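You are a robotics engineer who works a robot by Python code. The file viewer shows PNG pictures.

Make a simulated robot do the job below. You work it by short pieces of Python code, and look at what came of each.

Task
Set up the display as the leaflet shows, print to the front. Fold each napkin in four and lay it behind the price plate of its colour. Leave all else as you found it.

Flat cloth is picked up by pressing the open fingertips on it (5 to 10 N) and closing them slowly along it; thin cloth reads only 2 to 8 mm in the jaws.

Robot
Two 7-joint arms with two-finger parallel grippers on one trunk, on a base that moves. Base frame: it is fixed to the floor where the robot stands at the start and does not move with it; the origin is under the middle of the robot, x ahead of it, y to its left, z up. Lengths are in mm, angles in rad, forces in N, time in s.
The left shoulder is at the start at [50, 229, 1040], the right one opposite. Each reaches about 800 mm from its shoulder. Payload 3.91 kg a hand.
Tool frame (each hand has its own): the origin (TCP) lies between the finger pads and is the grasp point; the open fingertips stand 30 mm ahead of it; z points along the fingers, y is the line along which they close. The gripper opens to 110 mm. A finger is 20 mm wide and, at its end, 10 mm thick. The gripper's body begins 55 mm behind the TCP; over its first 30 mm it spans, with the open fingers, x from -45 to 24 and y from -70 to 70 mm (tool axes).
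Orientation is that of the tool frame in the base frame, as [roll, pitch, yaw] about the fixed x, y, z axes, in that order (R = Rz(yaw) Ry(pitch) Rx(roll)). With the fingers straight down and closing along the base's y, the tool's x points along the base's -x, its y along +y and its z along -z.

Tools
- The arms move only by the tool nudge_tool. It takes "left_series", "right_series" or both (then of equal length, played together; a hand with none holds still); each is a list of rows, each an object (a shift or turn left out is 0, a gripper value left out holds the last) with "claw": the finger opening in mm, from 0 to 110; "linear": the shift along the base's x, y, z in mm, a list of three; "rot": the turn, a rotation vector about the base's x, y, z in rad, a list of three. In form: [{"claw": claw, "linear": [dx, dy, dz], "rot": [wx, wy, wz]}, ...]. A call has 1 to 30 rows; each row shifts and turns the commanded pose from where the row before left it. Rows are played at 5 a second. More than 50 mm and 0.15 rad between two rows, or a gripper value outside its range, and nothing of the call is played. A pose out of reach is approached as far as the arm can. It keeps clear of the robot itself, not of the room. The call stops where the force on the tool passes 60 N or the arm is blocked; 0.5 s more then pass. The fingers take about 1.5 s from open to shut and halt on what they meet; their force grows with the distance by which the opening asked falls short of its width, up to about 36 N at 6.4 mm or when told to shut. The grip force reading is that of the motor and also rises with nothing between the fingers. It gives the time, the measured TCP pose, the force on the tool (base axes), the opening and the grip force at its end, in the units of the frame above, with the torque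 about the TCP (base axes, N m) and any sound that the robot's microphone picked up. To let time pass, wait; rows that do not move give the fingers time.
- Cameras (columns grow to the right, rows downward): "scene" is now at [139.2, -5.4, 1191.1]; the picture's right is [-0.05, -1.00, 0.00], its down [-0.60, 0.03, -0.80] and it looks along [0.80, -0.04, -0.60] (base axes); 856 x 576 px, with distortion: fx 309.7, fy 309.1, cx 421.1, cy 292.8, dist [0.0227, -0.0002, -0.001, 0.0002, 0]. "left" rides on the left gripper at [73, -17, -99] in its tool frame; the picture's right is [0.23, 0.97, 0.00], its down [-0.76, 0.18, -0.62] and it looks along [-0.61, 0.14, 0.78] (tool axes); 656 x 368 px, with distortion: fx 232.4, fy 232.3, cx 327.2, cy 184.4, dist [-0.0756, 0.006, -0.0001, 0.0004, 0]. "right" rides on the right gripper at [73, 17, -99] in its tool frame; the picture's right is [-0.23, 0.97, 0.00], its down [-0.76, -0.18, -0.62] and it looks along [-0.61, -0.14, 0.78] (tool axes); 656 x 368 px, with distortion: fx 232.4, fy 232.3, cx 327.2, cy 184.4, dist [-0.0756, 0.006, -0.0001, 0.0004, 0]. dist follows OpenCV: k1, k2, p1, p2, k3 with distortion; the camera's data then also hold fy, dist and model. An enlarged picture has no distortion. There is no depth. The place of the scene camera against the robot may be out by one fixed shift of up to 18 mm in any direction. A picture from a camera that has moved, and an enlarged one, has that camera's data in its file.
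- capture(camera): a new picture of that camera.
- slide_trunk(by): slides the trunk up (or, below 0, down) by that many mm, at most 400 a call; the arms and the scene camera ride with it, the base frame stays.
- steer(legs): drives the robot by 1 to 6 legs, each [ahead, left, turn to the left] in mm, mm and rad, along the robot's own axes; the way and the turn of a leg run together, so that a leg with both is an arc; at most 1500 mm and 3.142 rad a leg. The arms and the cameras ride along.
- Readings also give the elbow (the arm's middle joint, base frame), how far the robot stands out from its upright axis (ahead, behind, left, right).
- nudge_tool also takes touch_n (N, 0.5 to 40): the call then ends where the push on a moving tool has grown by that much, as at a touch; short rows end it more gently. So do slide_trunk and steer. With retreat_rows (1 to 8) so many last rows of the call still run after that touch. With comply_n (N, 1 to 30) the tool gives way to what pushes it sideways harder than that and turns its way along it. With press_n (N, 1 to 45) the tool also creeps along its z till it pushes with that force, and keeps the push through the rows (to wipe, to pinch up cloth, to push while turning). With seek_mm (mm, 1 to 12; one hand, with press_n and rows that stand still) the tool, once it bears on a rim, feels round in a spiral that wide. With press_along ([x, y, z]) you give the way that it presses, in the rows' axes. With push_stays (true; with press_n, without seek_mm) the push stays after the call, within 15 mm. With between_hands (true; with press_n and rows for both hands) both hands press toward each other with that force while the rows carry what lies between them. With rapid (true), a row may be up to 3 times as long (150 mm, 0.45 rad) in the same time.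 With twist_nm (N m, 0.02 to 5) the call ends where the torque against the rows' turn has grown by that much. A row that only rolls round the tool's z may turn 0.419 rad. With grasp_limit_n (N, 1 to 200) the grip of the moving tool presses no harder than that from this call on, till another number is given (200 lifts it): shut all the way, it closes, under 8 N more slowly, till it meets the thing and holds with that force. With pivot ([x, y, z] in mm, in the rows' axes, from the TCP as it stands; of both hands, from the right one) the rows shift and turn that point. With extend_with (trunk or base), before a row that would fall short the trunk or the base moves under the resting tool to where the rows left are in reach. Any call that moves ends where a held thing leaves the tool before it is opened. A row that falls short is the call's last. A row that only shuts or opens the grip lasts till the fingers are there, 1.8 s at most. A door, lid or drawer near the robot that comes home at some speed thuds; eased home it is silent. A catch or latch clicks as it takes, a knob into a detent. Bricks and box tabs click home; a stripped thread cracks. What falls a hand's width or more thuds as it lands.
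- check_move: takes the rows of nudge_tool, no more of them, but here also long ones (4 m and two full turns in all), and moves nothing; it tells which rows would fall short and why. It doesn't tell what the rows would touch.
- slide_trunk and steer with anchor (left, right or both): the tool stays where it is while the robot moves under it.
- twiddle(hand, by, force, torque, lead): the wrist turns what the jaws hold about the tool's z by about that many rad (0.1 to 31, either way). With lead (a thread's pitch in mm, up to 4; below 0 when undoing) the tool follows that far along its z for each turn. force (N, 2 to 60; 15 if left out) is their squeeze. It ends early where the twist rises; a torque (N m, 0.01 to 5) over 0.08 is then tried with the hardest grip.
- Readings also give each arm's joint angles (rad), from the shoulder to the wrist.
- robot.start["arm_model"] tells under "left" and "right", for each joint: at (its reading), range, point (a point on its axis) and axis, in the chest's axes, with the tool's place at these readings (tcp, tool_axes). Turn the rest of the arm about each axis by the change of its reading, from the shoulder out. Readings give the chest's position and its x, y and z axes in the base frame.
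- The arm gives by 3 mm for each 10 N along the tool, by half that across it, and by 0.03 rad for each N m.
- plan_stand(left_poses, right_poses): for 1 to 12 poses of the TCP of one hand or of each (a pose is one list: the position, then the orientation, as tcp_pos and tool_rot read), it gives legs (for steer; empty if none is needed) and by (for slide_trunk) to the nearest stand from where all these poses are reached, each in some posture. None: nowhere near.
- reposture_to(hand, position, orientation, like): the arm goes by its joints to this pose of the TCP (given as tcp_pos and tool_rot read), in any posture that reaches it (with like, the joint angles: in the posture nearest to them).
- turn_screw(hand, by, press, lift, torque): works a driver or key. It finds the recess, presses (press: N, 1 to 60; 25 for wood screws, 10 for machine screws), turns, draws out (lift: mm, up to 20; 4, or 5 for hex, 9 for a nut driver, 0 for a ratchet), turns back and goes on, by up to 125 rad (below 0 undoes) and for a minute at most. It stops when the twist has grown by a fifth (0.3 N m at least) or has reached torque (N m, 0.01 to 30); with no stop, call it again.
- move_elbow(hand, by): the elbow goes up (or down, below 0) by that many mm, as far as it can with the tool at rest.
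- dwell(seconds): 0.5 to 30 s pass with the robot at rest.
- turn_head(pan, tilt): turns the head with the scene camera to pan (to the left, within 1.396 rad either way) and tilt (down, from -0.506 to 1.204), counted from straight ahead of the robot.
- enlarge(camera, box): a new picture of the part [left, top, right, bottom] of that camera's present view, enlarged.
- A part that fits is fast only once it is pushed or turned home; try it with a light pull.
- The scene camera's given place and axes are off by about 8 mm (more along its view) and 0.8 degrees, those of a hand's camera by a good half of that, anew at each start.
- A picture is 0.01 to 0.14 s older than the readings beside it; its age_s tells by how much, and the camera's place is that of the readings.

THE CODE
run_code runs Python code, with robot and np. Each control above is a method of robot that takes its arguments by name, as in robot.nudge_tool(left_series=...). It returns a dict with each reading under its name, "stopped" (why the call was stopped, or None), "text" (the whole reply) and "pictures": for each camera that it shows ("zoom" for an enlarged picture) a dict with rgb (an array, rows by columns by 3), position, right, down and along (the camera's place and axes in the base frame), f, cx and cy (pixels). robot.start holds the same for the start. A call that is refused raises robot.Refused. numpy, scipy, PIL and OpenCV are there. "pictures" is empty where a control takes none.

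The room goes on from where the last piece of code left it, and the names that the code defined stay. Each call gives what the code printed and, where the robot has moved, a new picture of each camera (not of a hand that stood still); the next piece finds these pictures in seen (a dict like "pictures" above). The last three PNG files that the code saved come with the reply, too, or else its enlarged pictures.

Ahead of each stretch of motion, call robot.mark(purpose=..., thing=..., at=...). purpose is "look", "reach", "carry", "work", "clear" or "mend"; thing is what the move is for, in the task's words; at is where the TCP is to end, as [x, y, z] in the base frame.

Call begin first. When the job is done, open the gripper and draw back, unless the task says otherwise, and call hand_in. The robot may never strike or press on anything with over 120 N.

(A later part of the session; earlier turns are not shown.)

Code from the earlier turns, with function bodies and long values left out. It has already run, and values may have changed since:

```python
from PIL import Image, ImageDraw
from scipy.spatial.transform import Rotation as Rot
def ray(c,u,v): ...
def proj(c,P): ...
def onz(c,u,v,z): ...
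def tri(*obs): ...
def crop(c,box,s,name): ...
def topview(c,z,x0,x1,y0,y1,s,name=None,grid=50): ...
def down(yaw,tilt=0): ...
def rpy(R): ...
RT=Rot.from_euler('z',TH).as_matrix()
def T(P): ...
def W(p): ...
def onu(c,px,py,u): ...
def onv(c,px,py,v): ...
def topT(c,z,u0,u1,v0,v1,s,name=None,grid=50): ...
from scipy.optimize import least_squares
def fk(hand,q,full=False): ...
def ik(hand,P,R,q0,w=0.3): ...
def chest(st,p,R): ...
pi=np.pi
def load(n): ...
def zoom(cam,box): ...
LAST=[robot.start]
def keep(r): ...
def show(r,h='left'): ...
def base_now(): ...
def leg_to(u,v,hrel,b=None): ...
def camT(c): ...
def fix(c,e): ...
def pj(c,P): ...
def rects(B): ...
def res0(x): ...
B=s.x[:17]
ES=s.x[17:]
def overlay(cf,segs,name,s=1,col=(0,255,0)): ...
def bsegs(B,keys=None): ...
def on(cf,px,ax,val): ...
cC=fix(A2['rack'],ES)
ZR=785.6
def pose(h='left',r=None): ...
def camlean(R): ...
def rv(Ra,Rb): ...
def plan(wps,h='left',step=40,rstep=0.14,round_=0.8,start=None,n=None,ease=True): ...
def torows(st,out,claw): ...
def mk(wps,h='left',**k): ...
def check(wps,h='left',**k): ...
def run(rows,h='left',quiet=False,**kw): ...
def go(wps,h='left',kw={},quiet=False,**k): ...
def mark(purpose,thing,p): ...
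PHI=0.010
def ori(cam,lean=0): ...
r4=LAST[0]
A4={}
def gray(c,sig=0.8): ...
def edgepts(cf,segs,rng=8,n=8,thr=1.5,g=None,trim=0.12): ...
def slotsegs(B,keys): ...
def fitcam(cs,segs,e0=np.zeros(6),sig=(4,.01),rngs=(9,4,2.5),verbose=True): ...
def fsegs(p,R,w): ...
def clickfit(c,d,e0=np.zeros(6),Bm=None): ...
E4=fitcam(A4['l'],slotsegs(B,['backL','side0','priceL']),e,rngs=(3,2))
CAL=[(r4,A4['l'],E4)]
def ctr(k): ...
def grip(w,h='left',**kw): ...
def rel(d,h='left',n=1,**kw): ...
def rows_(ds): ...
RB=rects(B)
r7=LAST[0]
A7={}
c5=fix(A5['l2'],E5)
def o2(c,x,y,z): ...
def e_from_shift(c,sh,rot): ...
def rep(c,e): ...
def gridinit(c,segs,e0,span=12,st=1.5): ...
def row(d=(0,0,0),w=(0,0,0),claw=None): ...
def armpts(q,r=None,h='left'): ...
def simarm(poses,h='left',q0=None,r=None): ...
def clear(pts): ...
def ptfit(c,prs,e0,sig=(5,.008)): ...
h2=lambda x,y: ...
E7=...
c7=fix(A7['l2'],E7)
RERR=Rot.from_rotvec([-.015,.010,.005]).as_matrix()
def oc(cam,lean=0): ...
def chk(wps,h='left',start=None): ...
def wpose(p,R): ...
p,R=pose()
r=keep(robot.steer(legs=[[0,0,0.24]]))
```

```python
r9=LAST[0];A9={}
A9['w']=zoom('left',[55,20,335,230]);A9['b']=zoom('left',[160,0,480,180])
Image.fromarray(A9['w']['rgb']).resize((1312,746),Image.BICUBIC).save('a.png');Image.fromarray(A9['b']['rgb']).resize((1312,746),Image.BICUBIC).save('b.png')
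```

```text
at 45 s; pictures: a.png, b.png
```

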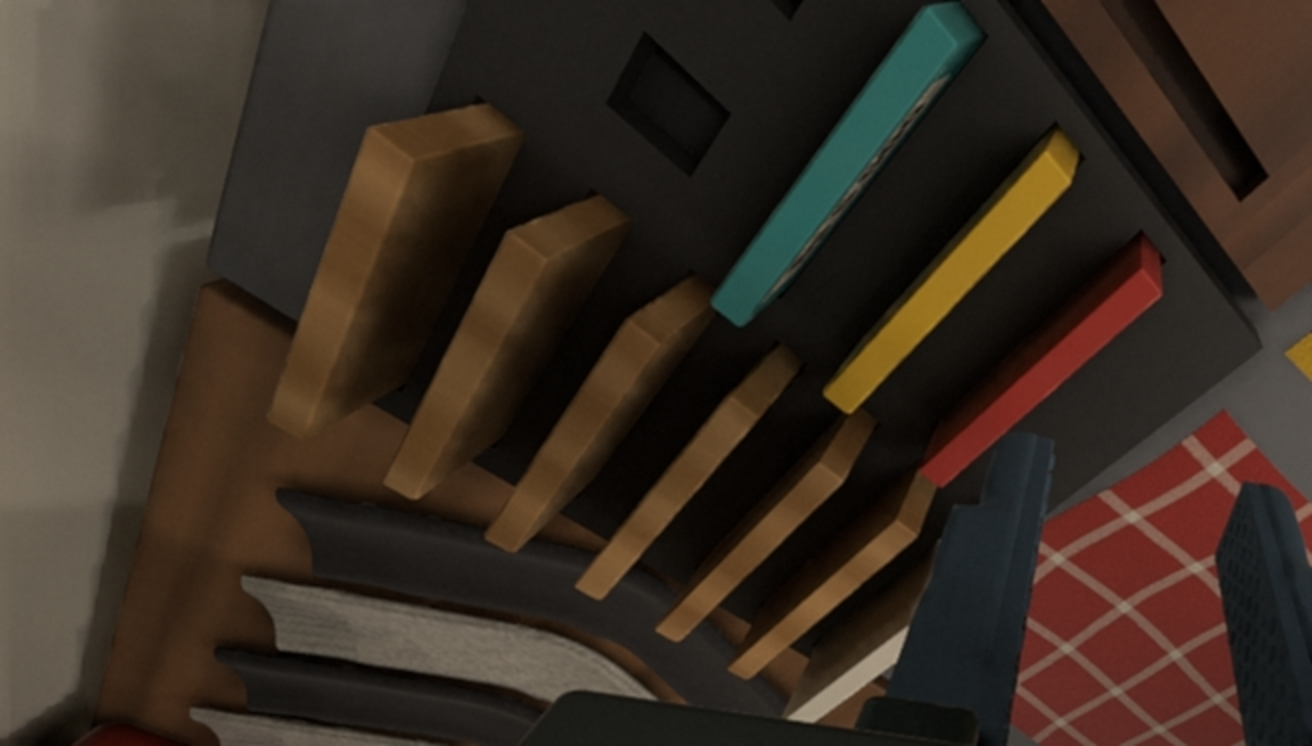

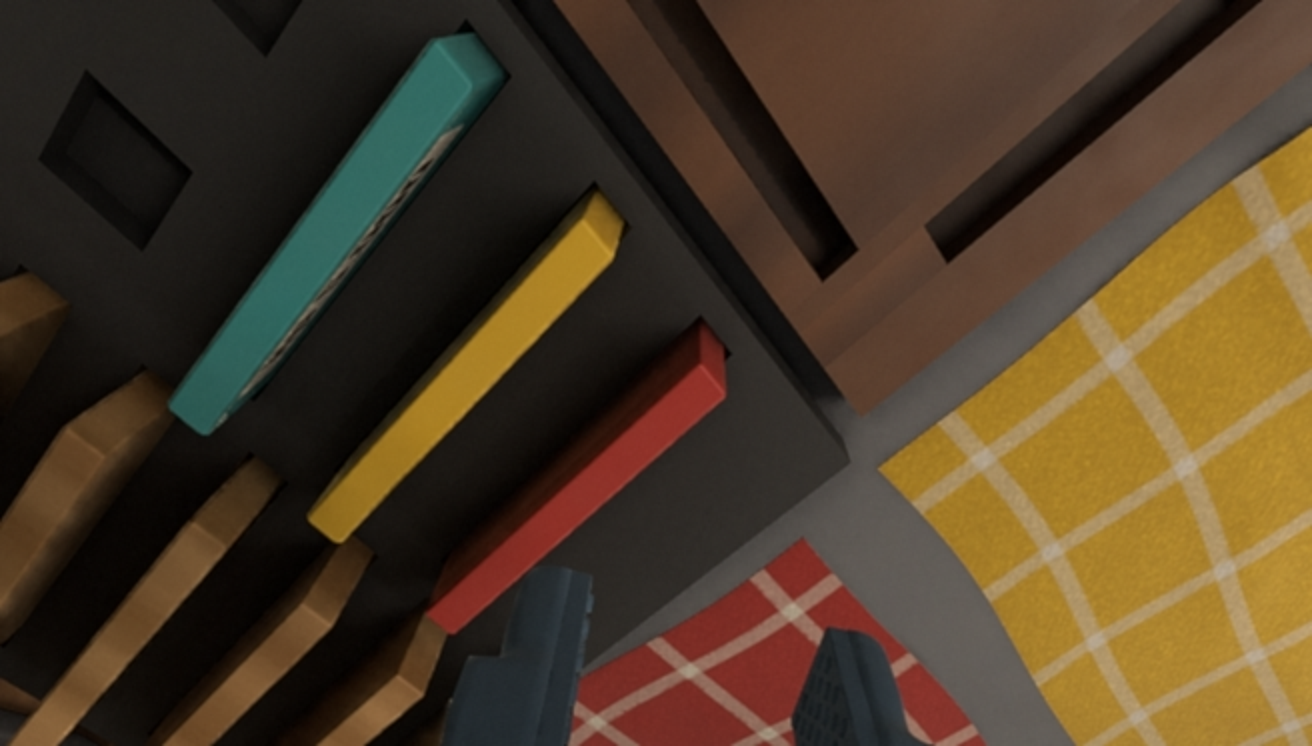

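```python
c7a=fix(A7['l'],E7)
hA=[o2(c7a,152,275,ZR),o2(c7a,273,310,ZR)];hB=[o2(c7a,118,440,ZR),o2(c7a,227,468,ZR)];print(hA,hB)
E9=ptfit(A9['b'],[([443,565.6,ZR],h2(466,19)),([428.8,565.3,ZR],h2(511,76)),([399,565.1,ZR],h2(595,182)),([384.7,564.8,ZR],h2(630,225)),([354.7,564.7,ZR],h2(701,316)),([340.5,564.5,ZR],h2(733,353)),(RB['side0']['FL'],h2(823,282)),(RB['side0']['FR'],h2(859,249)),(RB['priceL']['BL'],h2(924,227)),(RB['priceL']['FL'],h2(947,264)),(RB['outer']['FL'],h2(863,414)),(hA[1],h2(266,56)),(hB[0],h2(87,68)),(hB[1],h2(193,173))],e_from_shift(A9['b'],[6,-9,4],[-12,18,12]),sig=(8,.015))
c9=fix(A9['w'],E9)
WT=[[(368,127),(413,160),(267,419),(305,438)],[(506,231),(546,260),(383,484),(417,500)],[(627,319),(662,344),(484,537),(514,553)],[(730,394),(761,416),(574,586),(600,600)],[(819,461),(845,481),(654,630),(680,642)],[(897,517),(918,535),(727,669),(749,680)]][::-1]
for zt_ in [828,830]:
  for i,w in enumerate(WT):
    P=np.array([o2(c9,*x,zt_) for x in w]);print(i,P[:,:2].tolist(),P.mean(0).round(1))
for n,w in dict(teal=[(924,7),(957,42),(710,303),(741,328)],yel=[(1046,152),(1073,181),(822,392),(849,415)],red=[(1142,268),(1163,295),(919,470),(941,489)]).items():
    P=np.array([o2(c9,*x,822) for x in w]);print(n,P[:,:2].tolist(),P.mean(0).round(1))
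print('w0 top z',tri((c9,*h2(918,535)),(c7,*h2(874,370))),'w1',tri((c9,*h2(845,481)),(c7,*h2(721,339))),'w5',tri((c9,*h2(413,160)),(cC,525,113)))
print('red top',tri((c9,*h2(941,489)),(c7,*h2(884,262))),tri((c9,*h2(1163,295)),(c5,*h2(1162,237))))
```

```text
[array([499.9, 609.4, 785.6]), array([471.2, 609.1, 785.6])] [array([499.2, 645.7, 785.6]), array([470.6, 645.5, 785.6])]
pt rms 0.45
cam shift in T [ 7.93 -6.82  3.18] rot [-11.52  25.74  18.9 ]
0 [[345.6, 705.8], [334.0, 706.8], [343.3, 850.0], [331.6, 849.4]] [338.6 778.  828. ]
1 [[381.8, 706.9], [369.9, 707.1], [380.4, 850.3], [368.3, 848.9]] [375.1 778.3 828. ]
2 [[418.7, 706.9], [406.8, 706.4], [417.1, 849.7], [405.7, 849.7]] [412.1 778.2 828. ]
3 [[455.2, 707.7], [443.5, 707.3], [453.8, 849.4], [442.1, 849.3]] [448.6 778.4 828. ]
4 [[492.0, 708.6], [480.5, 708.3], [489.8, 850.3], [478.4, 849.0]] [485.2 779.  828. ]
5 [[527.8, 708.4], [516.9, 708.2], [526.6, 849.0], [515.3, 848.2]] [521.6 778.4 828. ]
0 [[346.1, 704.2], [334.7, 705.2], [343.9, 847.2], [332.3, 846.6]] [339.2 775.8 830. ]
1 [[382.1, 705.3], [370.2, 705.5], [380.7, 847.5], [368.7, 846.1]] [375.4 776.1 830. ]
2 [[418.7, 705.3], [406.8, 704.8], [417.1, 846.9], [405.8, 846.9]] [412.1 776.  830. ]
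3 [[454.9, 706.1], [443.3, 705.7], [453.4, 846.6], [441.9, 846.5]] [448.4 776.2 830. ]
4 [[491.3, 707.0], [479.9, 706.7], [489.1, 847.5], [477.9, 846.2]] [484.6 776.8 830. ]
5 [[526.8, 706.7], [516.0, 706.5], [525.6, 846.2], [514.4, 845.4]] [520.7 776.2 830. ]
teal [[441.7, 567.6], [431.2, 566.6], [440.3, 685.4], [429.0, 685.3]] [435.6 626.2 822. ]
yel [[397.1, 566.6], [386.4, 565.8], [397.1, 684.8], [385.0, 685.2]] [391.4 625.6 822. ]
red [[353.4, 566.1], [342.2, 566.3], [352.4, 684.6], [340.8, 685.0]] [347.2 625.5 822. ]
w0 top z (array([334.88, 704.84, 831.12]), [0.5, 0.5]) w1 (array([370.19, 705.73, 830.08]), [0.2, 0.2]) w5 (array([515.77, 706.7 , 830.58]), [0.5, 0.5])
red top (array([340.7 , 685.2 , 821.39]), [0.2, 0.2]) (array([341.49, 566.67, 819.64]), [0.1, 0.1])
at 45 s; pictures: none, as the robot has not moved
```

```python
WALL=[np.array([u,776.2,830.3]) for u in [339.2,375.4,412.0,448.4,484.6,520.8]]
PLATE=dict(red=np.array([347.3,625.6,821.3]),yel=np.array([391.6,625.7,821.3]),teal=np.array([435.6,626.1,821.3]))
cf=fix(A4['l'],E4);Rc4=np.stack([cf['right'],cf['down'],cf['along']],1);Rt4=RERR@pose('left',r4)[1]
K_R=Rc4.T@Rt4;K_p=Rc4.T@(np.array([483.6,498.5,952.0])-cf['position'])
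def truetool(c,e):
    cf=fix(c,e);Rc=np.stack([cf['right'],cf['down'],cf['along']],1);return cf['position']+Rc@K_p,Rc@K_R
CAL+=[(r7,A7['l'],E7),(r9,A9['b'],E9)]
for r_,c,e in CAL:
    p,R=pose('left',r_);pt,Rt=truetool(c,e);print(p.round(),'told-true',(p-pt).round(1),'rot err',(rv(R,Rt)*1000).round())
OFF=np.array([-1.8,9.5,-6.0])
s0=np.array([302.7,769,830])+OFF;Rs=oc(-pi/2,.1)
print(chk([(s0+[0,-10,55],Rs),(s0,None),(s0+[0,0,25],None),([305,500,870],None),([400,290,990],None),([507,287,1005],None),([507,287,955],None)]))
```

```text
[483. 509. 945.] told-true [-0.6 10.8 -7.2] rot err [-15.  10.   5.]
[485. 606. 905.] told-true [-1.9 11.6 -6.6] rot err [-13.   9.   7.]
[506. 372. 930.] told-true [ 0.2 10.6 -7.3] rot err [-14.  15.   2.]
[508. 202. 921.] told-true [-0.3  8.1 -9.8] rot err [-22.   9.   1.]
[484. 671. 897.] told-true [-2.8 12.  -5.4] rot err [-11.   9.   8.]
[346. 581. 966.] told-true [-2.6 11.4 -7.6] rot err [-10.  20.  11.]
every row is in reach
at 45 s; pictures: scene
```

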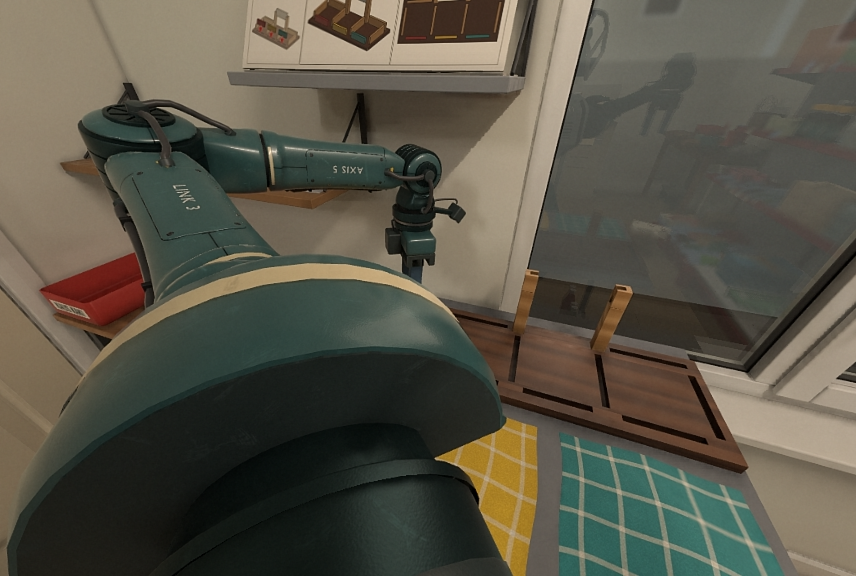

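```python
OFF=np.array([-3,12,-6.0]);RERR=Rot.from_rotvec([-.011,.013,.008]).as_matrix()
s0=np.array([302.7,769,830])+OFF;Rs=oc(-pi/2,.1)
wp=[([305,690,905],oc(-1.45,.1),30),(s0+[0,-28,52],Rs,27)]
st,out=plan(wp,step=35);print([clear(x[2])['wood'] for x in simarm(out)])
mark('reach','sign',s0)
r=go(wp,step=35)
r10=r;A10={};A10['a']=zoom('left',[170,0,490,180]);A10['b']=zoom('left',[230,90,480,240])
Image.fromarray(A10['a']['rgb']).resize((1312,746),Image.BICUBIC).save('a.png');Image.fromarray(A10['b']['rgb']).resize((1312,746),Image.BICUBIC).save('b.png')
```

```text
[153, 140, 118, 98, 78, 58, 41, 36]
t 47.4 stopped None | T [299.5 754.1 875.8] rot [-3.131, 0.108, -1.705] F [-0.1 -0.4 -0.2] M [ 0.07 -0.02  0.  ] w 26.9 g 0.0
   q [1.134, 2.34, -1.684, 1.813, -1.477, 1.11, -1.265] elbow [  33.  780. 1200.] chest [-227.7  373.  1116.8]
   > left joints allow a turn about the tool's z of: [1.745, -6.109]
at 47 s; pictures: scene, left, a.png, b.png
```

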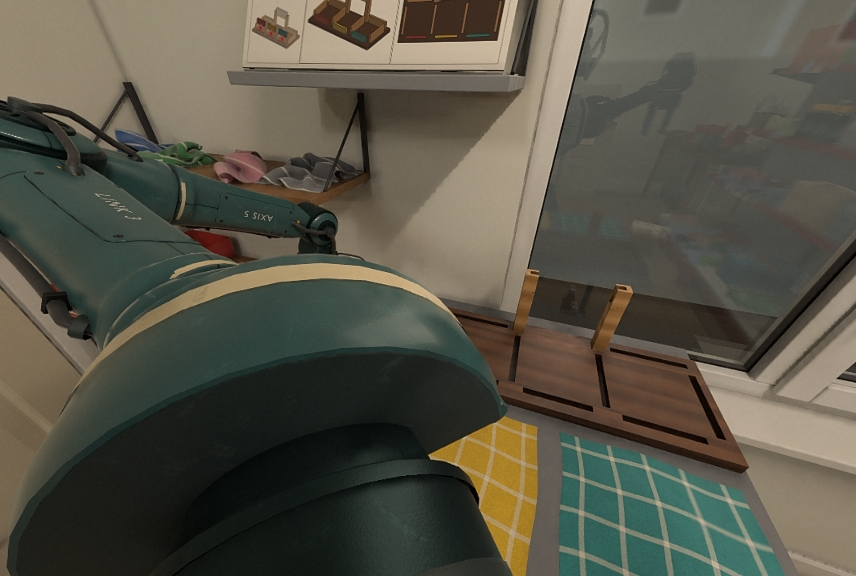

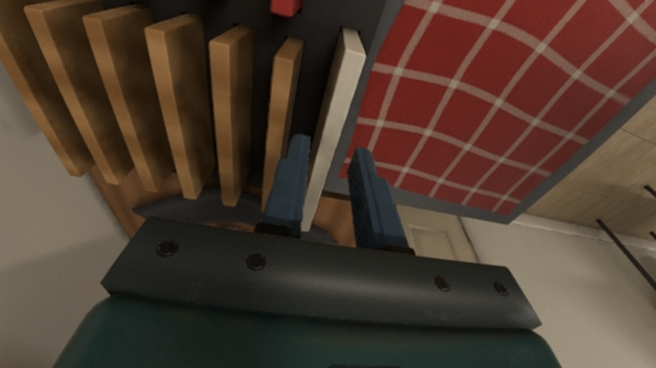

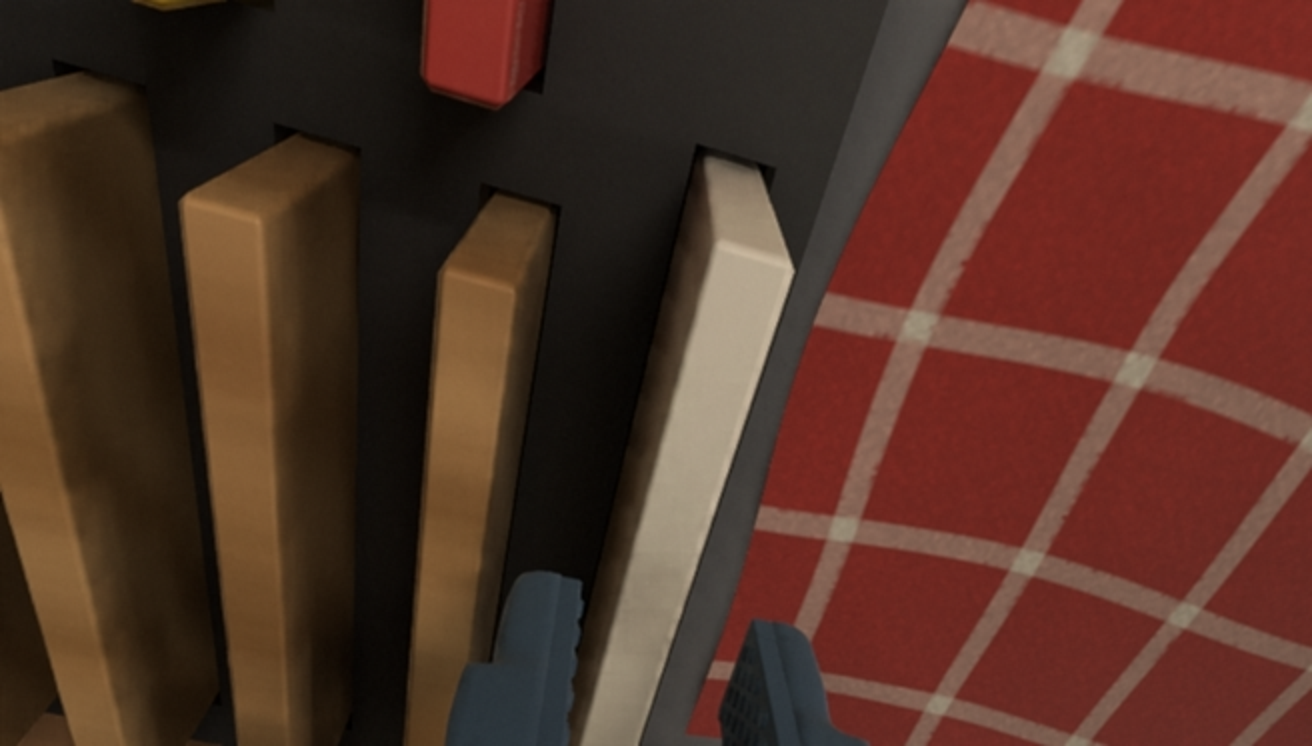

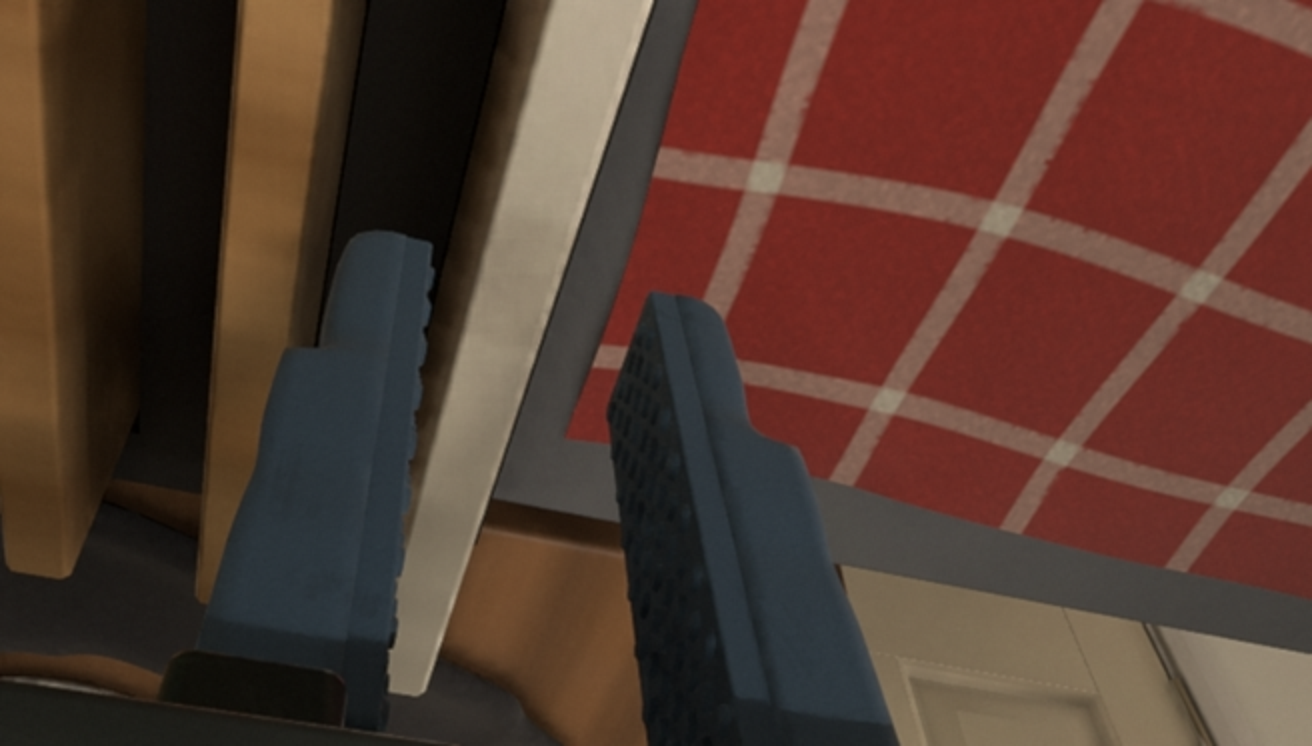

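```python
def ptfit2(prs,e0,sig=(5,.008)):
    def f(x):
        return np.r_[np.concatenate([pj(fix(c,x),P)[0]-px for c,P,px in prs]),(x[:3]-e0[:3])/sig[0],(x[3:]-e0[3:])/sig[1]]
    s=least_squares(f,e0,x_scale=[1,1,1,.005,.005,.005]);print('pt rms',np.std(s.fun).round(2));rep(prs[0][0],s.x);return s.x
def corner(c,L,i,j,t=11):
    x,y=i*t/2,j*L/2;return c+[x-PHI*y,y+PHI*x,0]
a,b=A10['a'],A10['b']
E10=ptfit2([(a,corner(WALL[0],140,1,-1),h2(438,268)),(a,corner(WALL[0],140,-1,-1),h2(516,288)),(a,corner(WALL[1],140,1,-1),h2(179,196)),(a,corner(WALL[1],140,-1,-1),h2(263,217)),(a,corner(PLATE['red'],119,1,1),h2(420,87)),(a,corner(PLATE['red'],119,-1,1),h2(500,109)),(b,corner(WALL[1],140,1,1),h2(6,572)),(b,corner(WALL[1],140,-1,1),h2(68,579)),(b,corner(WALL[0],140,1,1),h2(194,602)),(a,[346.4,703.3,ZR],h2(483,183)),(a,[331.8,703.4,ZR],h2(563,206)),(a,[383.2,703.1,ZR],h2(275,123))],e_from_shift(a,[8,-9,3],[-11,20,16]))
ca,cb=fix(a,E10),fix(b,E10)
print('sign top z',tri((ca,*h2(795,270)),(c7,*h2(1101,380))))
print(o2(ca,712,240,841),o2(ca,795,270,841),o2(cb,424,696,841))
p,R=pose();pt,Rt=truetool(a,E10);print(pt,'told-true',(p-pt).round(1),'rot err',(rv(R,Rt)*1000).round())
```

```text
pt rms 1.79
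cam shift in T [ 7.25 -6.53  6.25] rot [-22.54  14.66  25.45]
sign top z (array([296.83, 690.56, 840.13]), [0.1, 0.1])
[309.  689.9 841. ] [297.  690.4 841. ] [295.4 850.3 841. ]
[300.92 743.89 883.82] told-true [-1.4 10.2 -8. ] rot err [-23.   8.  17.]
at 47 s; pictures: none, as the robot has not moved
```

```python
s0=np.array([301.0,781,823]);Rs=pose()[1]
r=go([(s0+[0,-6,30],Rs),(s0,None)],step=22)
assert not r['stopped']
r=grip(0)
P_pick=pose()[0];mark('carry','sign',[507,286,955])
r=go([(P_pick+[0,0,22],None)],step=13)
assert not r['stopped']
r=go([([302,690,862],None),([325,480,890],None),([420,310,945],None)],step=40)
```

```text
t 48.7 stopped None | T [301.1 781.1 823. ] rot [-3.135, 0.108, -1.707] F [-0.3 -0.3 -0.1] M [ 0.05 -0.04  0.  ] w 26.9 g 0.1
   q [1.21, 2.269, -1.874, 1.686, -1.499, 0.99, -1.33] elbow [  49.  783. 1177.] chest [-227.7  373.1 1117.3]
   > left joints allow a turn about the tool's z of: [1.571, -4.363]
t 49.5 stopped None | T [301.2 781.1 823.1] rot [-3.135, 0.108, -1.707] F [-0.8 -0.   0. ] M [ 0.05 -0.03 -0.02] w 11.3 g 35.8
   q [1.21, 2.269, -1.874, 1.686, -1.499, 0.99, -1.332] elbow [  49.  783. 1177.] chest [-227.7  373.  1117.3]
   > left joints allow a turn about the tool's z of: [1.571, -4.363]
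t 50.6 stopped None | T [301.1 780.5 845. ] rot [-3.133, 0.108, -1.705] F [-0.5 -0.4 -1. ] M [ 0.05 -0.05  0.  ] w 11.3 g 35.8
   q [1.178, 2.302, -1.803, 1.71, -1.478, 1.037, -1.34] elbow [  42.  783. 1186.] chest [-227.6  373.  1117.3]
   > left joints allow a turn about the tool's z of: [1.571, -4.363]
t 54.1 stopped None | T [420.2 309.9 945.3] rot [-3.128, 0.108, -1.702] F [-0.2 -0.2 -0.7] M [ 0.03 -0.04 -0.01] w 11.1 g 36.1
   q [1.332, 1.114, -1.176, 1.45, -1.756, 1.827, -0.424] elbow [ 280.  552. 1088.] chest [-227.6  373.  1117.1]
   > left joints allow a turn about the tool's z of: [2.443, -3.491]
at 54 s; pictures: scene, left
```

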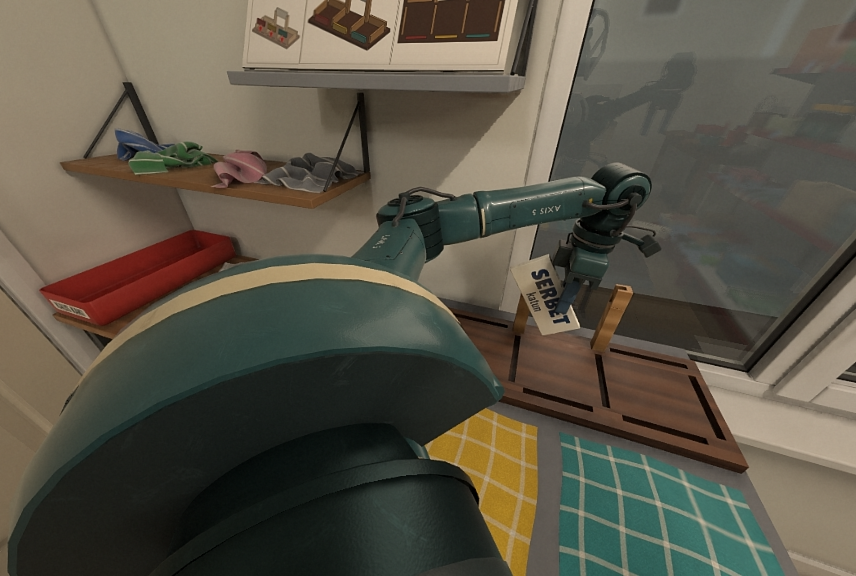

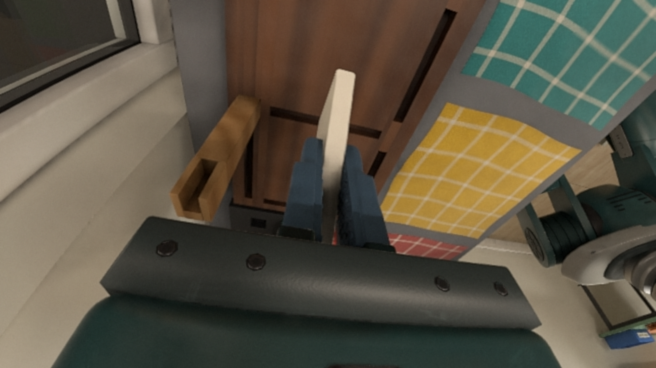

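```python
r11=LAST[0];A11={};A11['s']=zoom('scene',[480,225,660,350]);A11['l']=zoom('left',[160,50,500,240]);A11['s2']=zoom('scene',[430,290,770,520])
Image.fromarray(A11['s']['rgb']).save('a.png');Image.fromarray(A11['l']['rgb']).resize((1312,746),Image.BICUBIC).save('b.png');overlay(fix(A11['s2'],ES),bsegs(B),'c.png')
print(r11['text'])
```

```text
time_s: 54.1
left_tcp_pos: [959.4, -79.0, 945.3]
left_tool_rot: [-3.128, 0.108, -1.702]
left_wrist_force: [-0.2, -0.2, -0.7]
left_ft_torque: [0.02, -0.04, -0.01]
left_width: 11.1
left_gripper_force: 36.1
left_joint angles: [1.332, 1.114, -1.176, 1.45, -1.756, 1.827, -0.424]
left_elbow: [853.1, 180.0, 1087.8]
right_tcp_pos: [458.7, -324.7, 1116.2]
right_tool_rot: [-3.14, -0.011, 2.157]
right_wrist_force: [-0.4, 0.2, -0.1]
right_ft_torque: [-0.02, -0.05, 0.01]
right_width: 110.0
right_gripper_force: 0.0
right_joint angles: [2.114, 0.567, -1.639, 1.756, -1.07, 1.712, -1.934]
right_elbow: [167.0, -374.0, 1255.9]
left joints allow a turn about the tool's z of: [2.443, -3.491]
trunk travel left (down, up): [-337.0, 166.0]
robot x, y, heading: [322.9, 74.2, -0.982]
stands out: [580.0, 300.0, 560.0, 440.0]
chest position: [326.2, 71.7, 1117.1]
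chest axes: [[0.5526, -0.8334, -0.0001], [0.8334, 0.5526, -0.0001], [0.0001, 0.0, 1.0]]
head pan, tilt: [1.203, 0.6]
at 54 s; pictures: a.png, b.png, c.png
```

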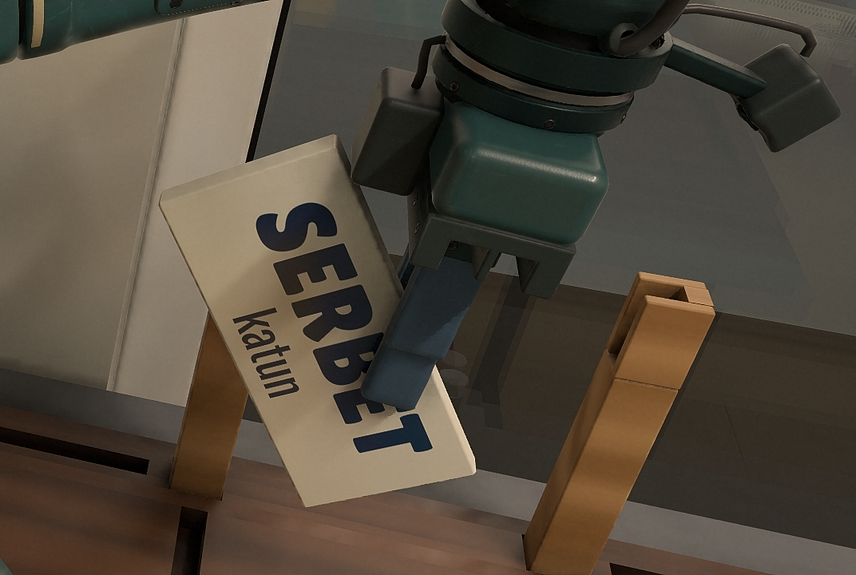

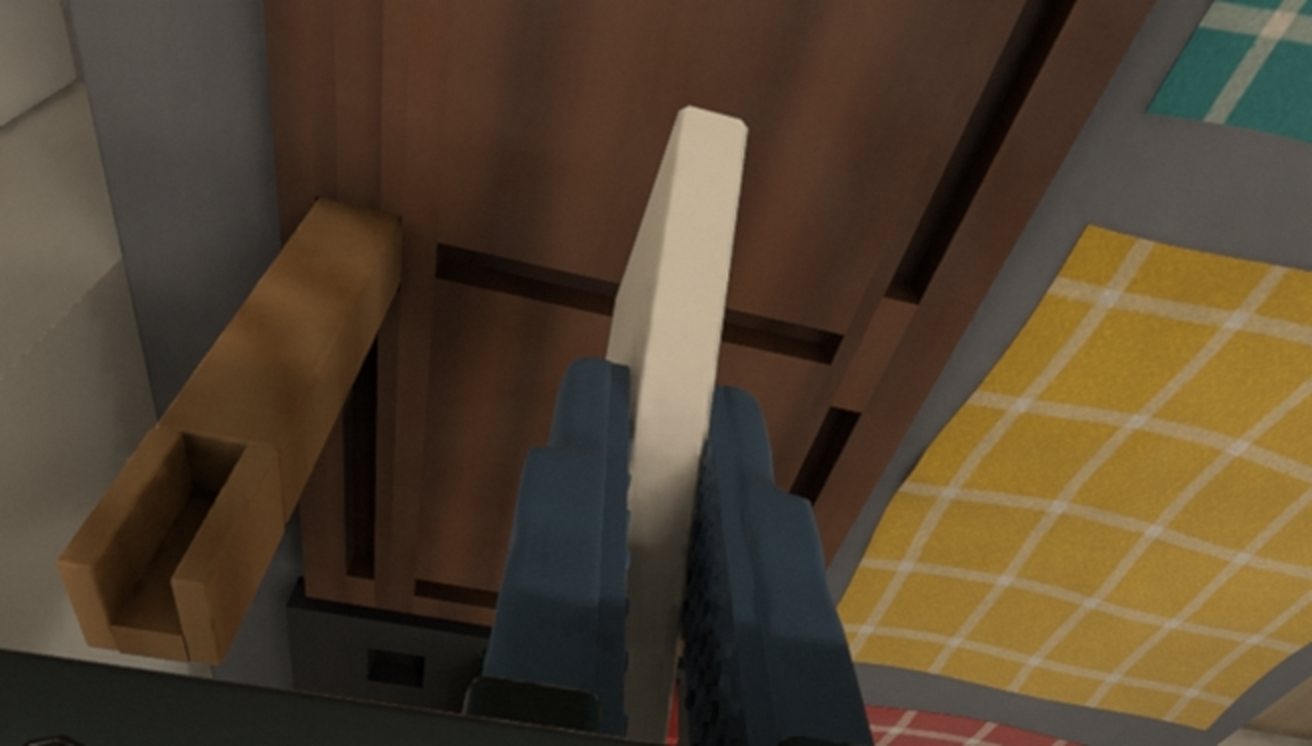

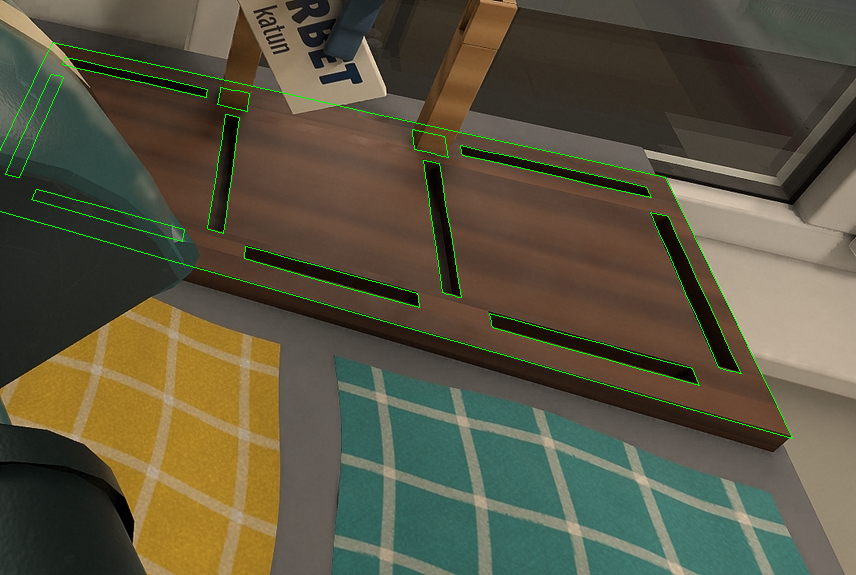

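```python
cs=fix(A11['s'],ES)
sg=slotsegs(B,['side1','priceM','priceL','backL','side0'])
e=gridinit(A11['l'],sg,e_from_shift(A11['l'],[6,-8,4],[-13,20,12]))
E11=fitcam(A11['l'],sg,e,rngs=(5,3,2));rep(A11['l'],E11);cl=fix(A11['l'],E11)
p,R=pose();pt,Rt=truetool(A11['l'],E11);print(pt,'told-true',(p-pt).round(1),'rot err',(rv(R,Rt)*1000).round())
C=np.array([on(cs,x,0,pt[0]-5.5) for x in [(159,206),(335,147),(474,474),(306,507)]]);print(C,np.linalg.norm(C-np.roll(C,1,0),axis=1))
print('angle',np.arctan2(*(C[1]-C[2])[[2,1]]),np.arctan2(*(C[0]-C[3])[[2,1]]),'centre',C.mean(0)-pt)
print('TR',tri((cs,474,474),(cl,*h2(748,120))))
print('rack hole A now',o2(cl,368,648,ZR),o2(cl,426,656,ZR),o2(cl,366,681,ZR),o2(cl,423,688,ZR),'rack BR',o2(cl,288,605,ZR))
```

```text
fit n 70 med res px 0.15079083312285863 e [ -2.44  -2.8  -11.3 ] [-0.74 22.38  4.35]
cam shift in T [ 4.41 -9.14  6.21] rot [-4.11 18.6  12.56]
[419.37 299.23 954.91] told-true [ 0.8 10.7 -9.6] rot err [-4. 12.  4.]
[[ 413.87  404.77  990.11]
 [ 413.87  347.26 1027.39]
 [ 413.87  263.12  894.75]
 [ 413.87  320.14  858.41]] [156.55  68.53 157.07  67.61]
angle 1.0055062791384568 0.99966986434437 centre [ -5.5   34.59 -12.25]
TR (array([415.11, 262.08, 893.49]), [0.7, 0.7])
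rack hole A now [500.2 581.4 785.6] [471.2 580.3 785.6] [500.8 611.1 785.6] [471.  609.5 785.6] rack BR [538.1 557.  785.6]
at 54 s; pictures: none, as the robot has not moved
```

```python
p,R=pose();off11=p-pt
cen=C.mean(0);cen[0]=pt[0];d0=cen-pt
Q=Rot.from_rotvec([-1.003,0,0]).as_matrix();Qh=Rot.from_rotvec([-.6,0,0]).as_matrix()
print('sign yaw now',camlean(Rt))
tg=np.array([507.1,276.8,985])-Q@d0+off11
wp=[([425,275,975],Qh@R),([445,tg[1],tg[2]+4],Q@R),(tg,None)]
print(tg,chk(wp+[(tg-[0,0,50],None)]))
st,out=plan(wp,step=25,rstep=.11);sm=simarm(out);print([clear(x[2])['grey'] for x in sm],[clear(x[2])['wall'] for x in sm])
mark('mend','sign',tg)
r=go(wp,step=25,rstep=.11)
```

```text
sign yaw now (-1.5625, array([ 0.  ,  0.1 , -0.99]))
[ 507.94  279.2  1011.13] every row is in reach
[100, 96, 91, 87, 84, 83, 81, 78, 76, 74, 75, 76, 77, 78] [135, 134, 133, 132, 131, 130, 128, 123, 118, 112, 98, 75, 54, 47]
t 57.2 stopped None | T [ 508.5  278.8 1011.3] rot [3.142, -0.892, -1.696] F [ 1.1  0.9 -0.5] M [-0.06  0.06 -0.14] w 11.1 g 36.1
   q [1.129, 1.251, -0.883, 1.152, -1.101, 1.187, -0.955] elbow [ 265.  598. 1081.] chest [-227.6  373.  1117.1]
   > left joints allow a turn about the tool's z of: [2.094, -4.014]
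at 57 s; pictures: scene, left
```

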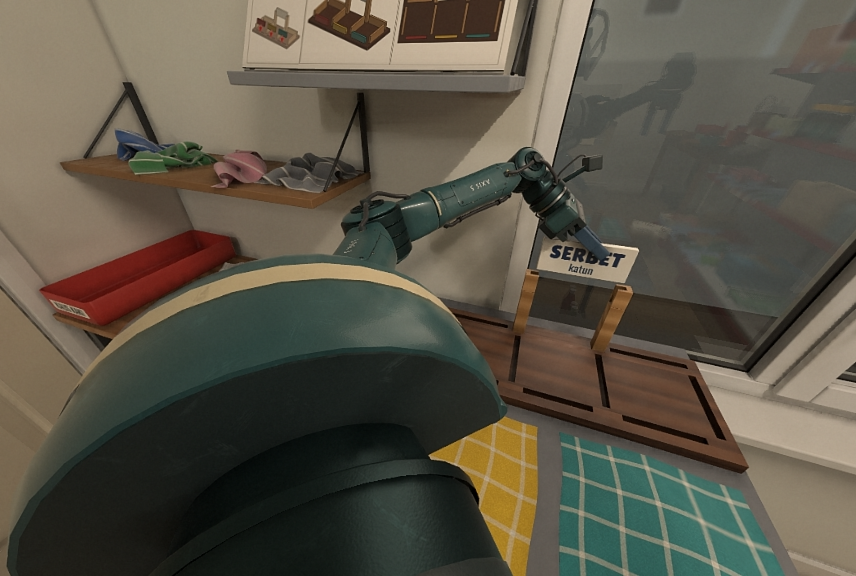

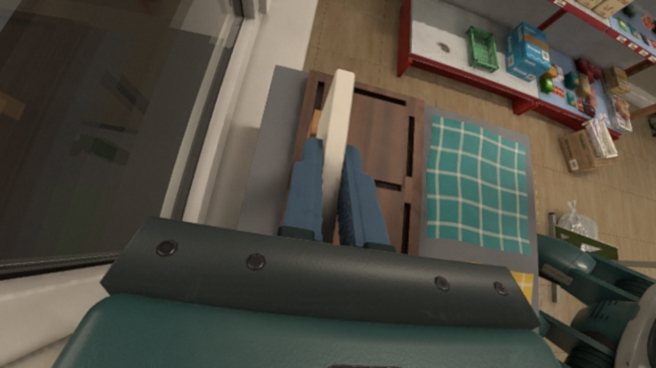

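```python
r12=LAST[0];A12={};A12['s']=zoom('scene',[505,215,655,315]);A12['l']=zoom('left',[240,55,560,265]);A12['l2']=zoom('left',[275,62,415,160])
sg=slotsegs(B,['side2','side3','priceR','priceM','backR'])
e=gridinit(A12['l'],sg,e_from_shift(A12['l'],[4,-8,6],[-10,18,12]))
E12=fitcam(A12['l'],sg,e,rngs=(5,3,2));rep(A12['l'],E12)
p,R=pose();pt,Rt=truetool(A12['l'],E12);print(pt,'told-true',(p-pt).round(1),'rot err',(rv(R,Rt)*1000).round(),Rt[:,1])
Image.fromarray(A12['s']['rgb']).resize((1284,862),Image.BICUBIC).save('a.png');overlay(fix(A12['l'],E12),bsegs(B),'b.png',2);Image.fromarray(A12['l2']['rgb']).resize((1312,746),Image.BICUBIC).save('c.png')
```

```text
fit n 78 med res px 0.11336541693852065 e [ -3.15 -13.54  -8.52] [ 4.19 26.09 -1.71]
cam shift in T [  6.76 -10.57  10.4 ] rot [-8.7  24.84 -2.92]
[ 509.54  268.96 1025.16] told-true [ -1.1   9.9 -13.9] rot err [-10.  15.  -5.] [-1.   -0.01  0.01]
at 57 s; pictures: a.png, b.png, c.png
```

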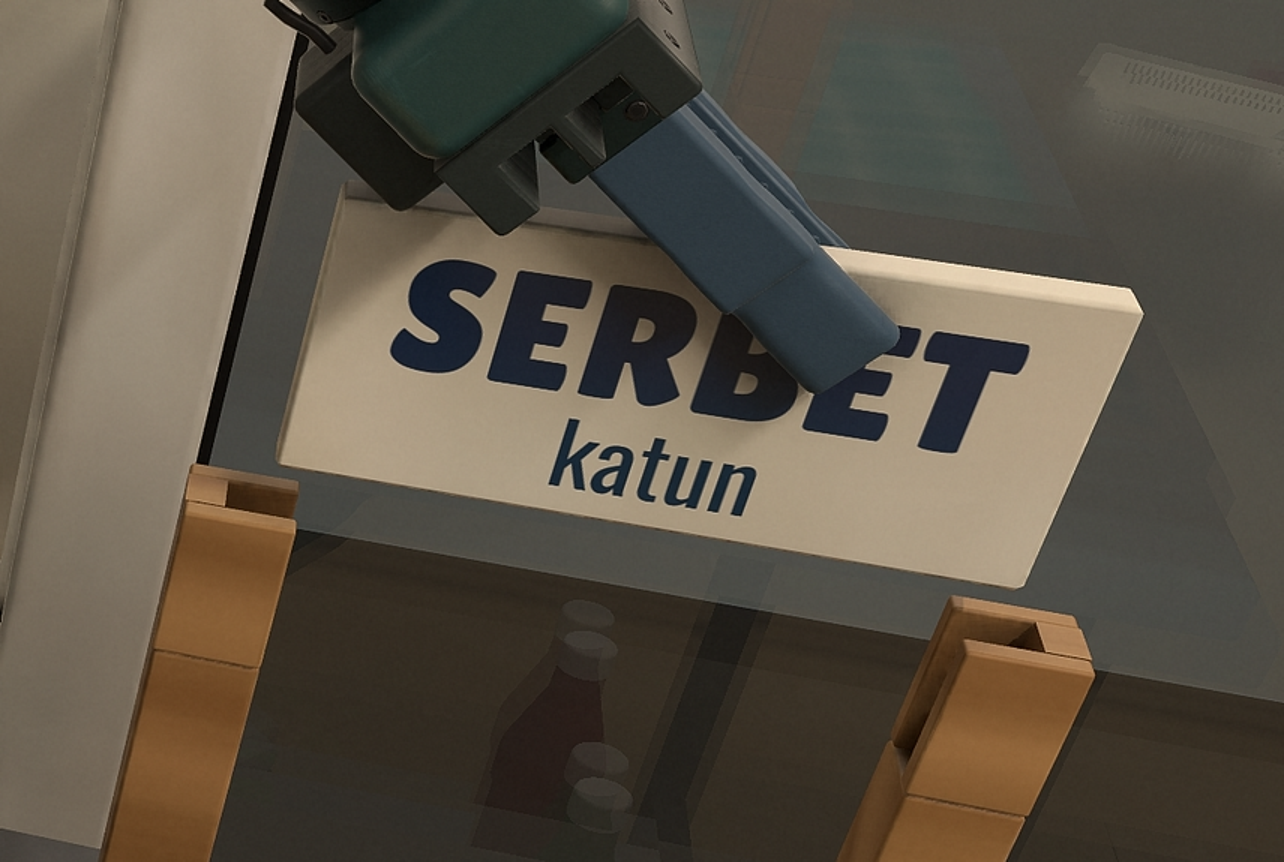

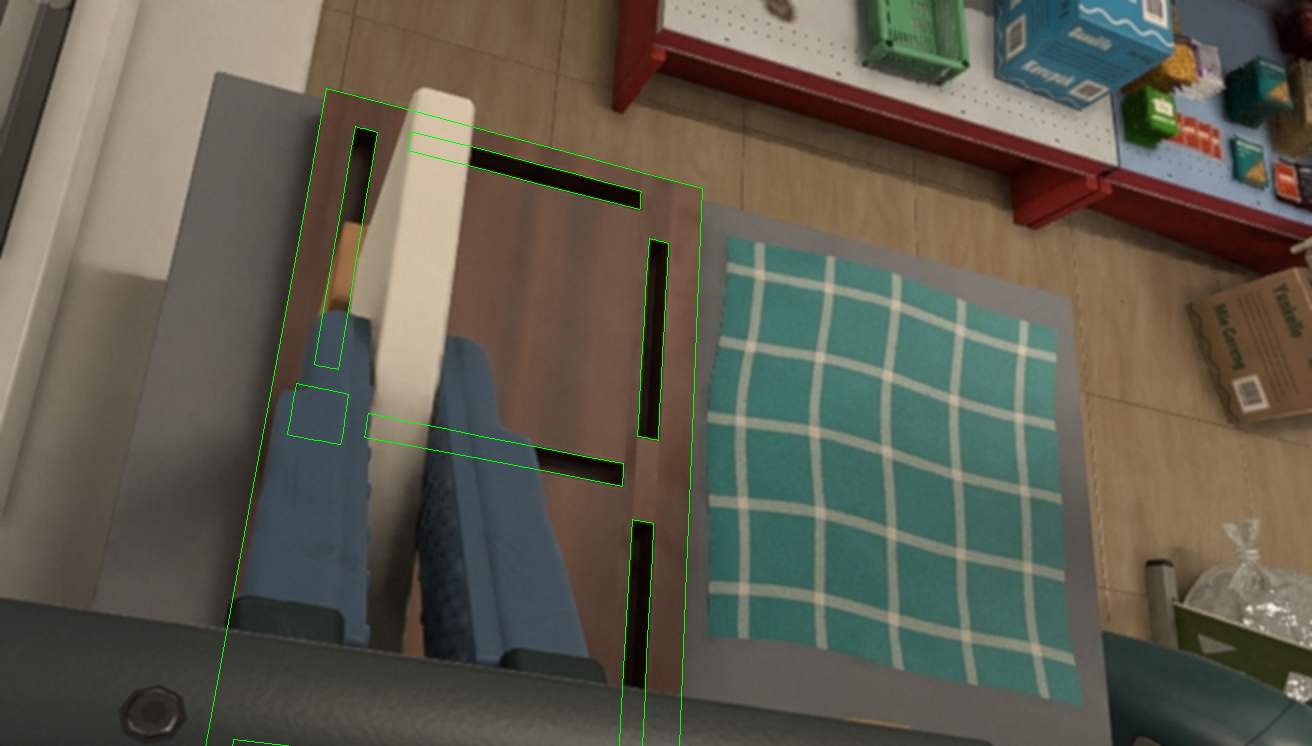

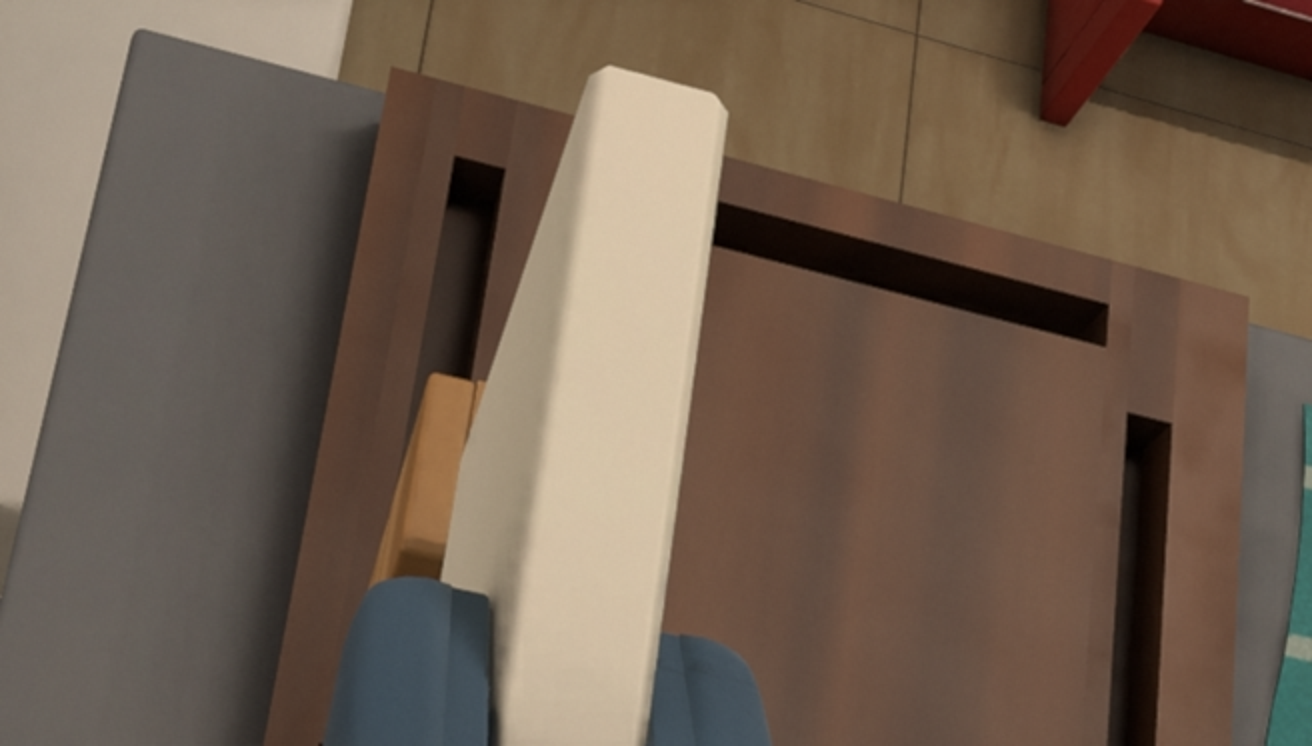

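```python
cs=fix(A12['s'],ES);cl=fix(A12['l2'],E12)
h15=lambda x,y:np.array([x/1.5-.17,y/1.5-.17])
print('TR front',tri((cs,*h15(1145,315)),(cl,*h2(730,98))),'TR back',tri((cs,*h15(1131,287)),(cl,*h2(597,61))))
print('post R back-right top',tri((cs,*h15(1076,616)),(cl,*h2(428,371))))
for z in [938.5]:
  print('postR',[on(cs,h15(*x),2,z).round(1) for x in [(965,644),(1095,667),(1076,616),(952,596),(1038,623),(1044,651)]])
  print('postL',[on(cs,h15(*x),2,z).round(1) for x in [(184,506),(296,523),(299,481),(190,464),(227,481),(224,506)]])
print('postR hand',o2(cl,428,371,938.5),o2(cl,476,380,938.5))
for uu in [502,504]:
  print(uu,[on(cs,h15(*x),0,uu).round(1) for x in [(337,200),(1145,315),(1025,590),(275,464)]])
print('bottom back edge',o2(cl,463,462,954),o2(cl,441,582,954),'top back edge',o2(cl,597,61,1023),o2(cl,505,740,1023),'top front',o2(cl,730,98,1023),o2(cl,652,740,1023))
```

```text
TR front (array([ 504.77,  196.81, 1023.09]), [0.6, 0.6]) TR back (array([ 516.43,  197.73, 1024.04]), [0.6, 0.6])
post R back-right top (array([521.03, 179.22, 942.18]), [0.4, 0.4])
postR [array([505.1, 203.2, 938.5]), array([505.3, 177. , 938.5]), array([527.6, 177.3, 938.5]), array([526.7, 203.2, 938.5]), array([521. , 186.1, 938.5]), array([508.4, 186.8, 938.5])]
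postL [array([503.6, 374.9, 938.5]), array([505.2, 348.7, 938.5]), array([526.6, 349.1, 938.5]), array([525.5, 375.2, 938.5]), array([520.1, 365.9, 938.5]), array([507.1, 365.7, 938.5])]
postR hand [520.8 176.5 938.5] [514.3 176.1 938.5]
502 [array([ 502. ,  357.9, 1022.9]), array([ 502. ,  198.1, 1023.8]), array([502. , 197.5, 956.2]), array([502. , 356.9, 954.9])]
504 [array([ 504. ,  357.8, 1022.1]), array([ 504. ,  197.5, 1023. ]), array([504. , 196.9, 955.2]), array([504. , 356.8, 953.9])]
bottom back edge [515.5 196.7 954. ] [515.7 212.8 954. ] top back edge [ 516.3  196.  1023. ] [ 514.9  255.8 1023. ] top front [ 504.7  196.  1023. ] [ 503.8  253.3 1023. ]
at 57 s; pictures: none, as the robot has not moved
```

```python
def edgeline(cf,a,b,dark,rng=8,n=14,thr=1.0):
    a=np.array(a,float);b=np.array(b,float)
    g=gray(cf);segs=[(a+(b-a)*i/n,a+(b-a)*(i+1)/n,None if dark is None else a+(b-a)*(i+.5)/n+np.array(dark,float)*10) for i in range(n)]
    ob=edgepts(cf,segs,rng,n=3,thr=thr,g=g)
    return np.array([on(cf,o[2],2,a[2]) for o in ob])
def linefit(P,ax=1):
    m=np.ones(len(P),bool)
    for _ in range(4):
        k=np.polyfit(P[m,ax],P[m,1-ax],1);d=P[:,1-ax]-np.polyval(k,P[:,ax]);m=np.abs(d)<=max(0.08,2.5*np.median(np.abs(d)))
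    return k,m.sum(),np.std(d[m]).round(2)
P=edgeline(cl,[504.6,200,1022.5],[504,238,1022.5],[-1,0,0],rng=6);k,n,s=linefit(P);print('yaw',-k[0],np.polyval(k,[197,357]),n,s)
np.set_printoptions(precision=4);print(Rt[:,1]);np.set_printoptions(precision=2)
print('postL',[on(cs,h15(*x),2,942.2).round(1) for x in [(184,506),(296,523),(299,481),(190,464),(227,481),(224,506)]])
print('postR',[on(cs,h15(*x),2,942.2).round(1) for x in [(965,644),(1095,667),(1076,616),(952,596),(1038,623),(1044,651)]],o2(cl,476,380,942.2))
```

```text
yaw 0.0060438316465854635 [504.55 503.58] 42 0.02
[-0.9999 -0.0066  0.0146]
postL [array([496.8, 375.1, 942.2]), array([498.4, 349.2, 942.2]), array([519.6, 349.5, 942.2]), array([518.5, 375.4, 942.2]), array([513.2, 366.2, 942.2]), array([500.4, 366. , 942.2])]
postR [array([498.3, 205.3, 942.2]), array([498.6, 179.4, 942.2]), array([520.6, 179.7, 942.2]), array([519.7, 205.3, 942.2]), array([514.1, 188.4, 942.2]), array([501.6, 189. , 942.2])] [514.7 178.4 942.2]
at 57 s; pictures: none, as the robot has not moved
```

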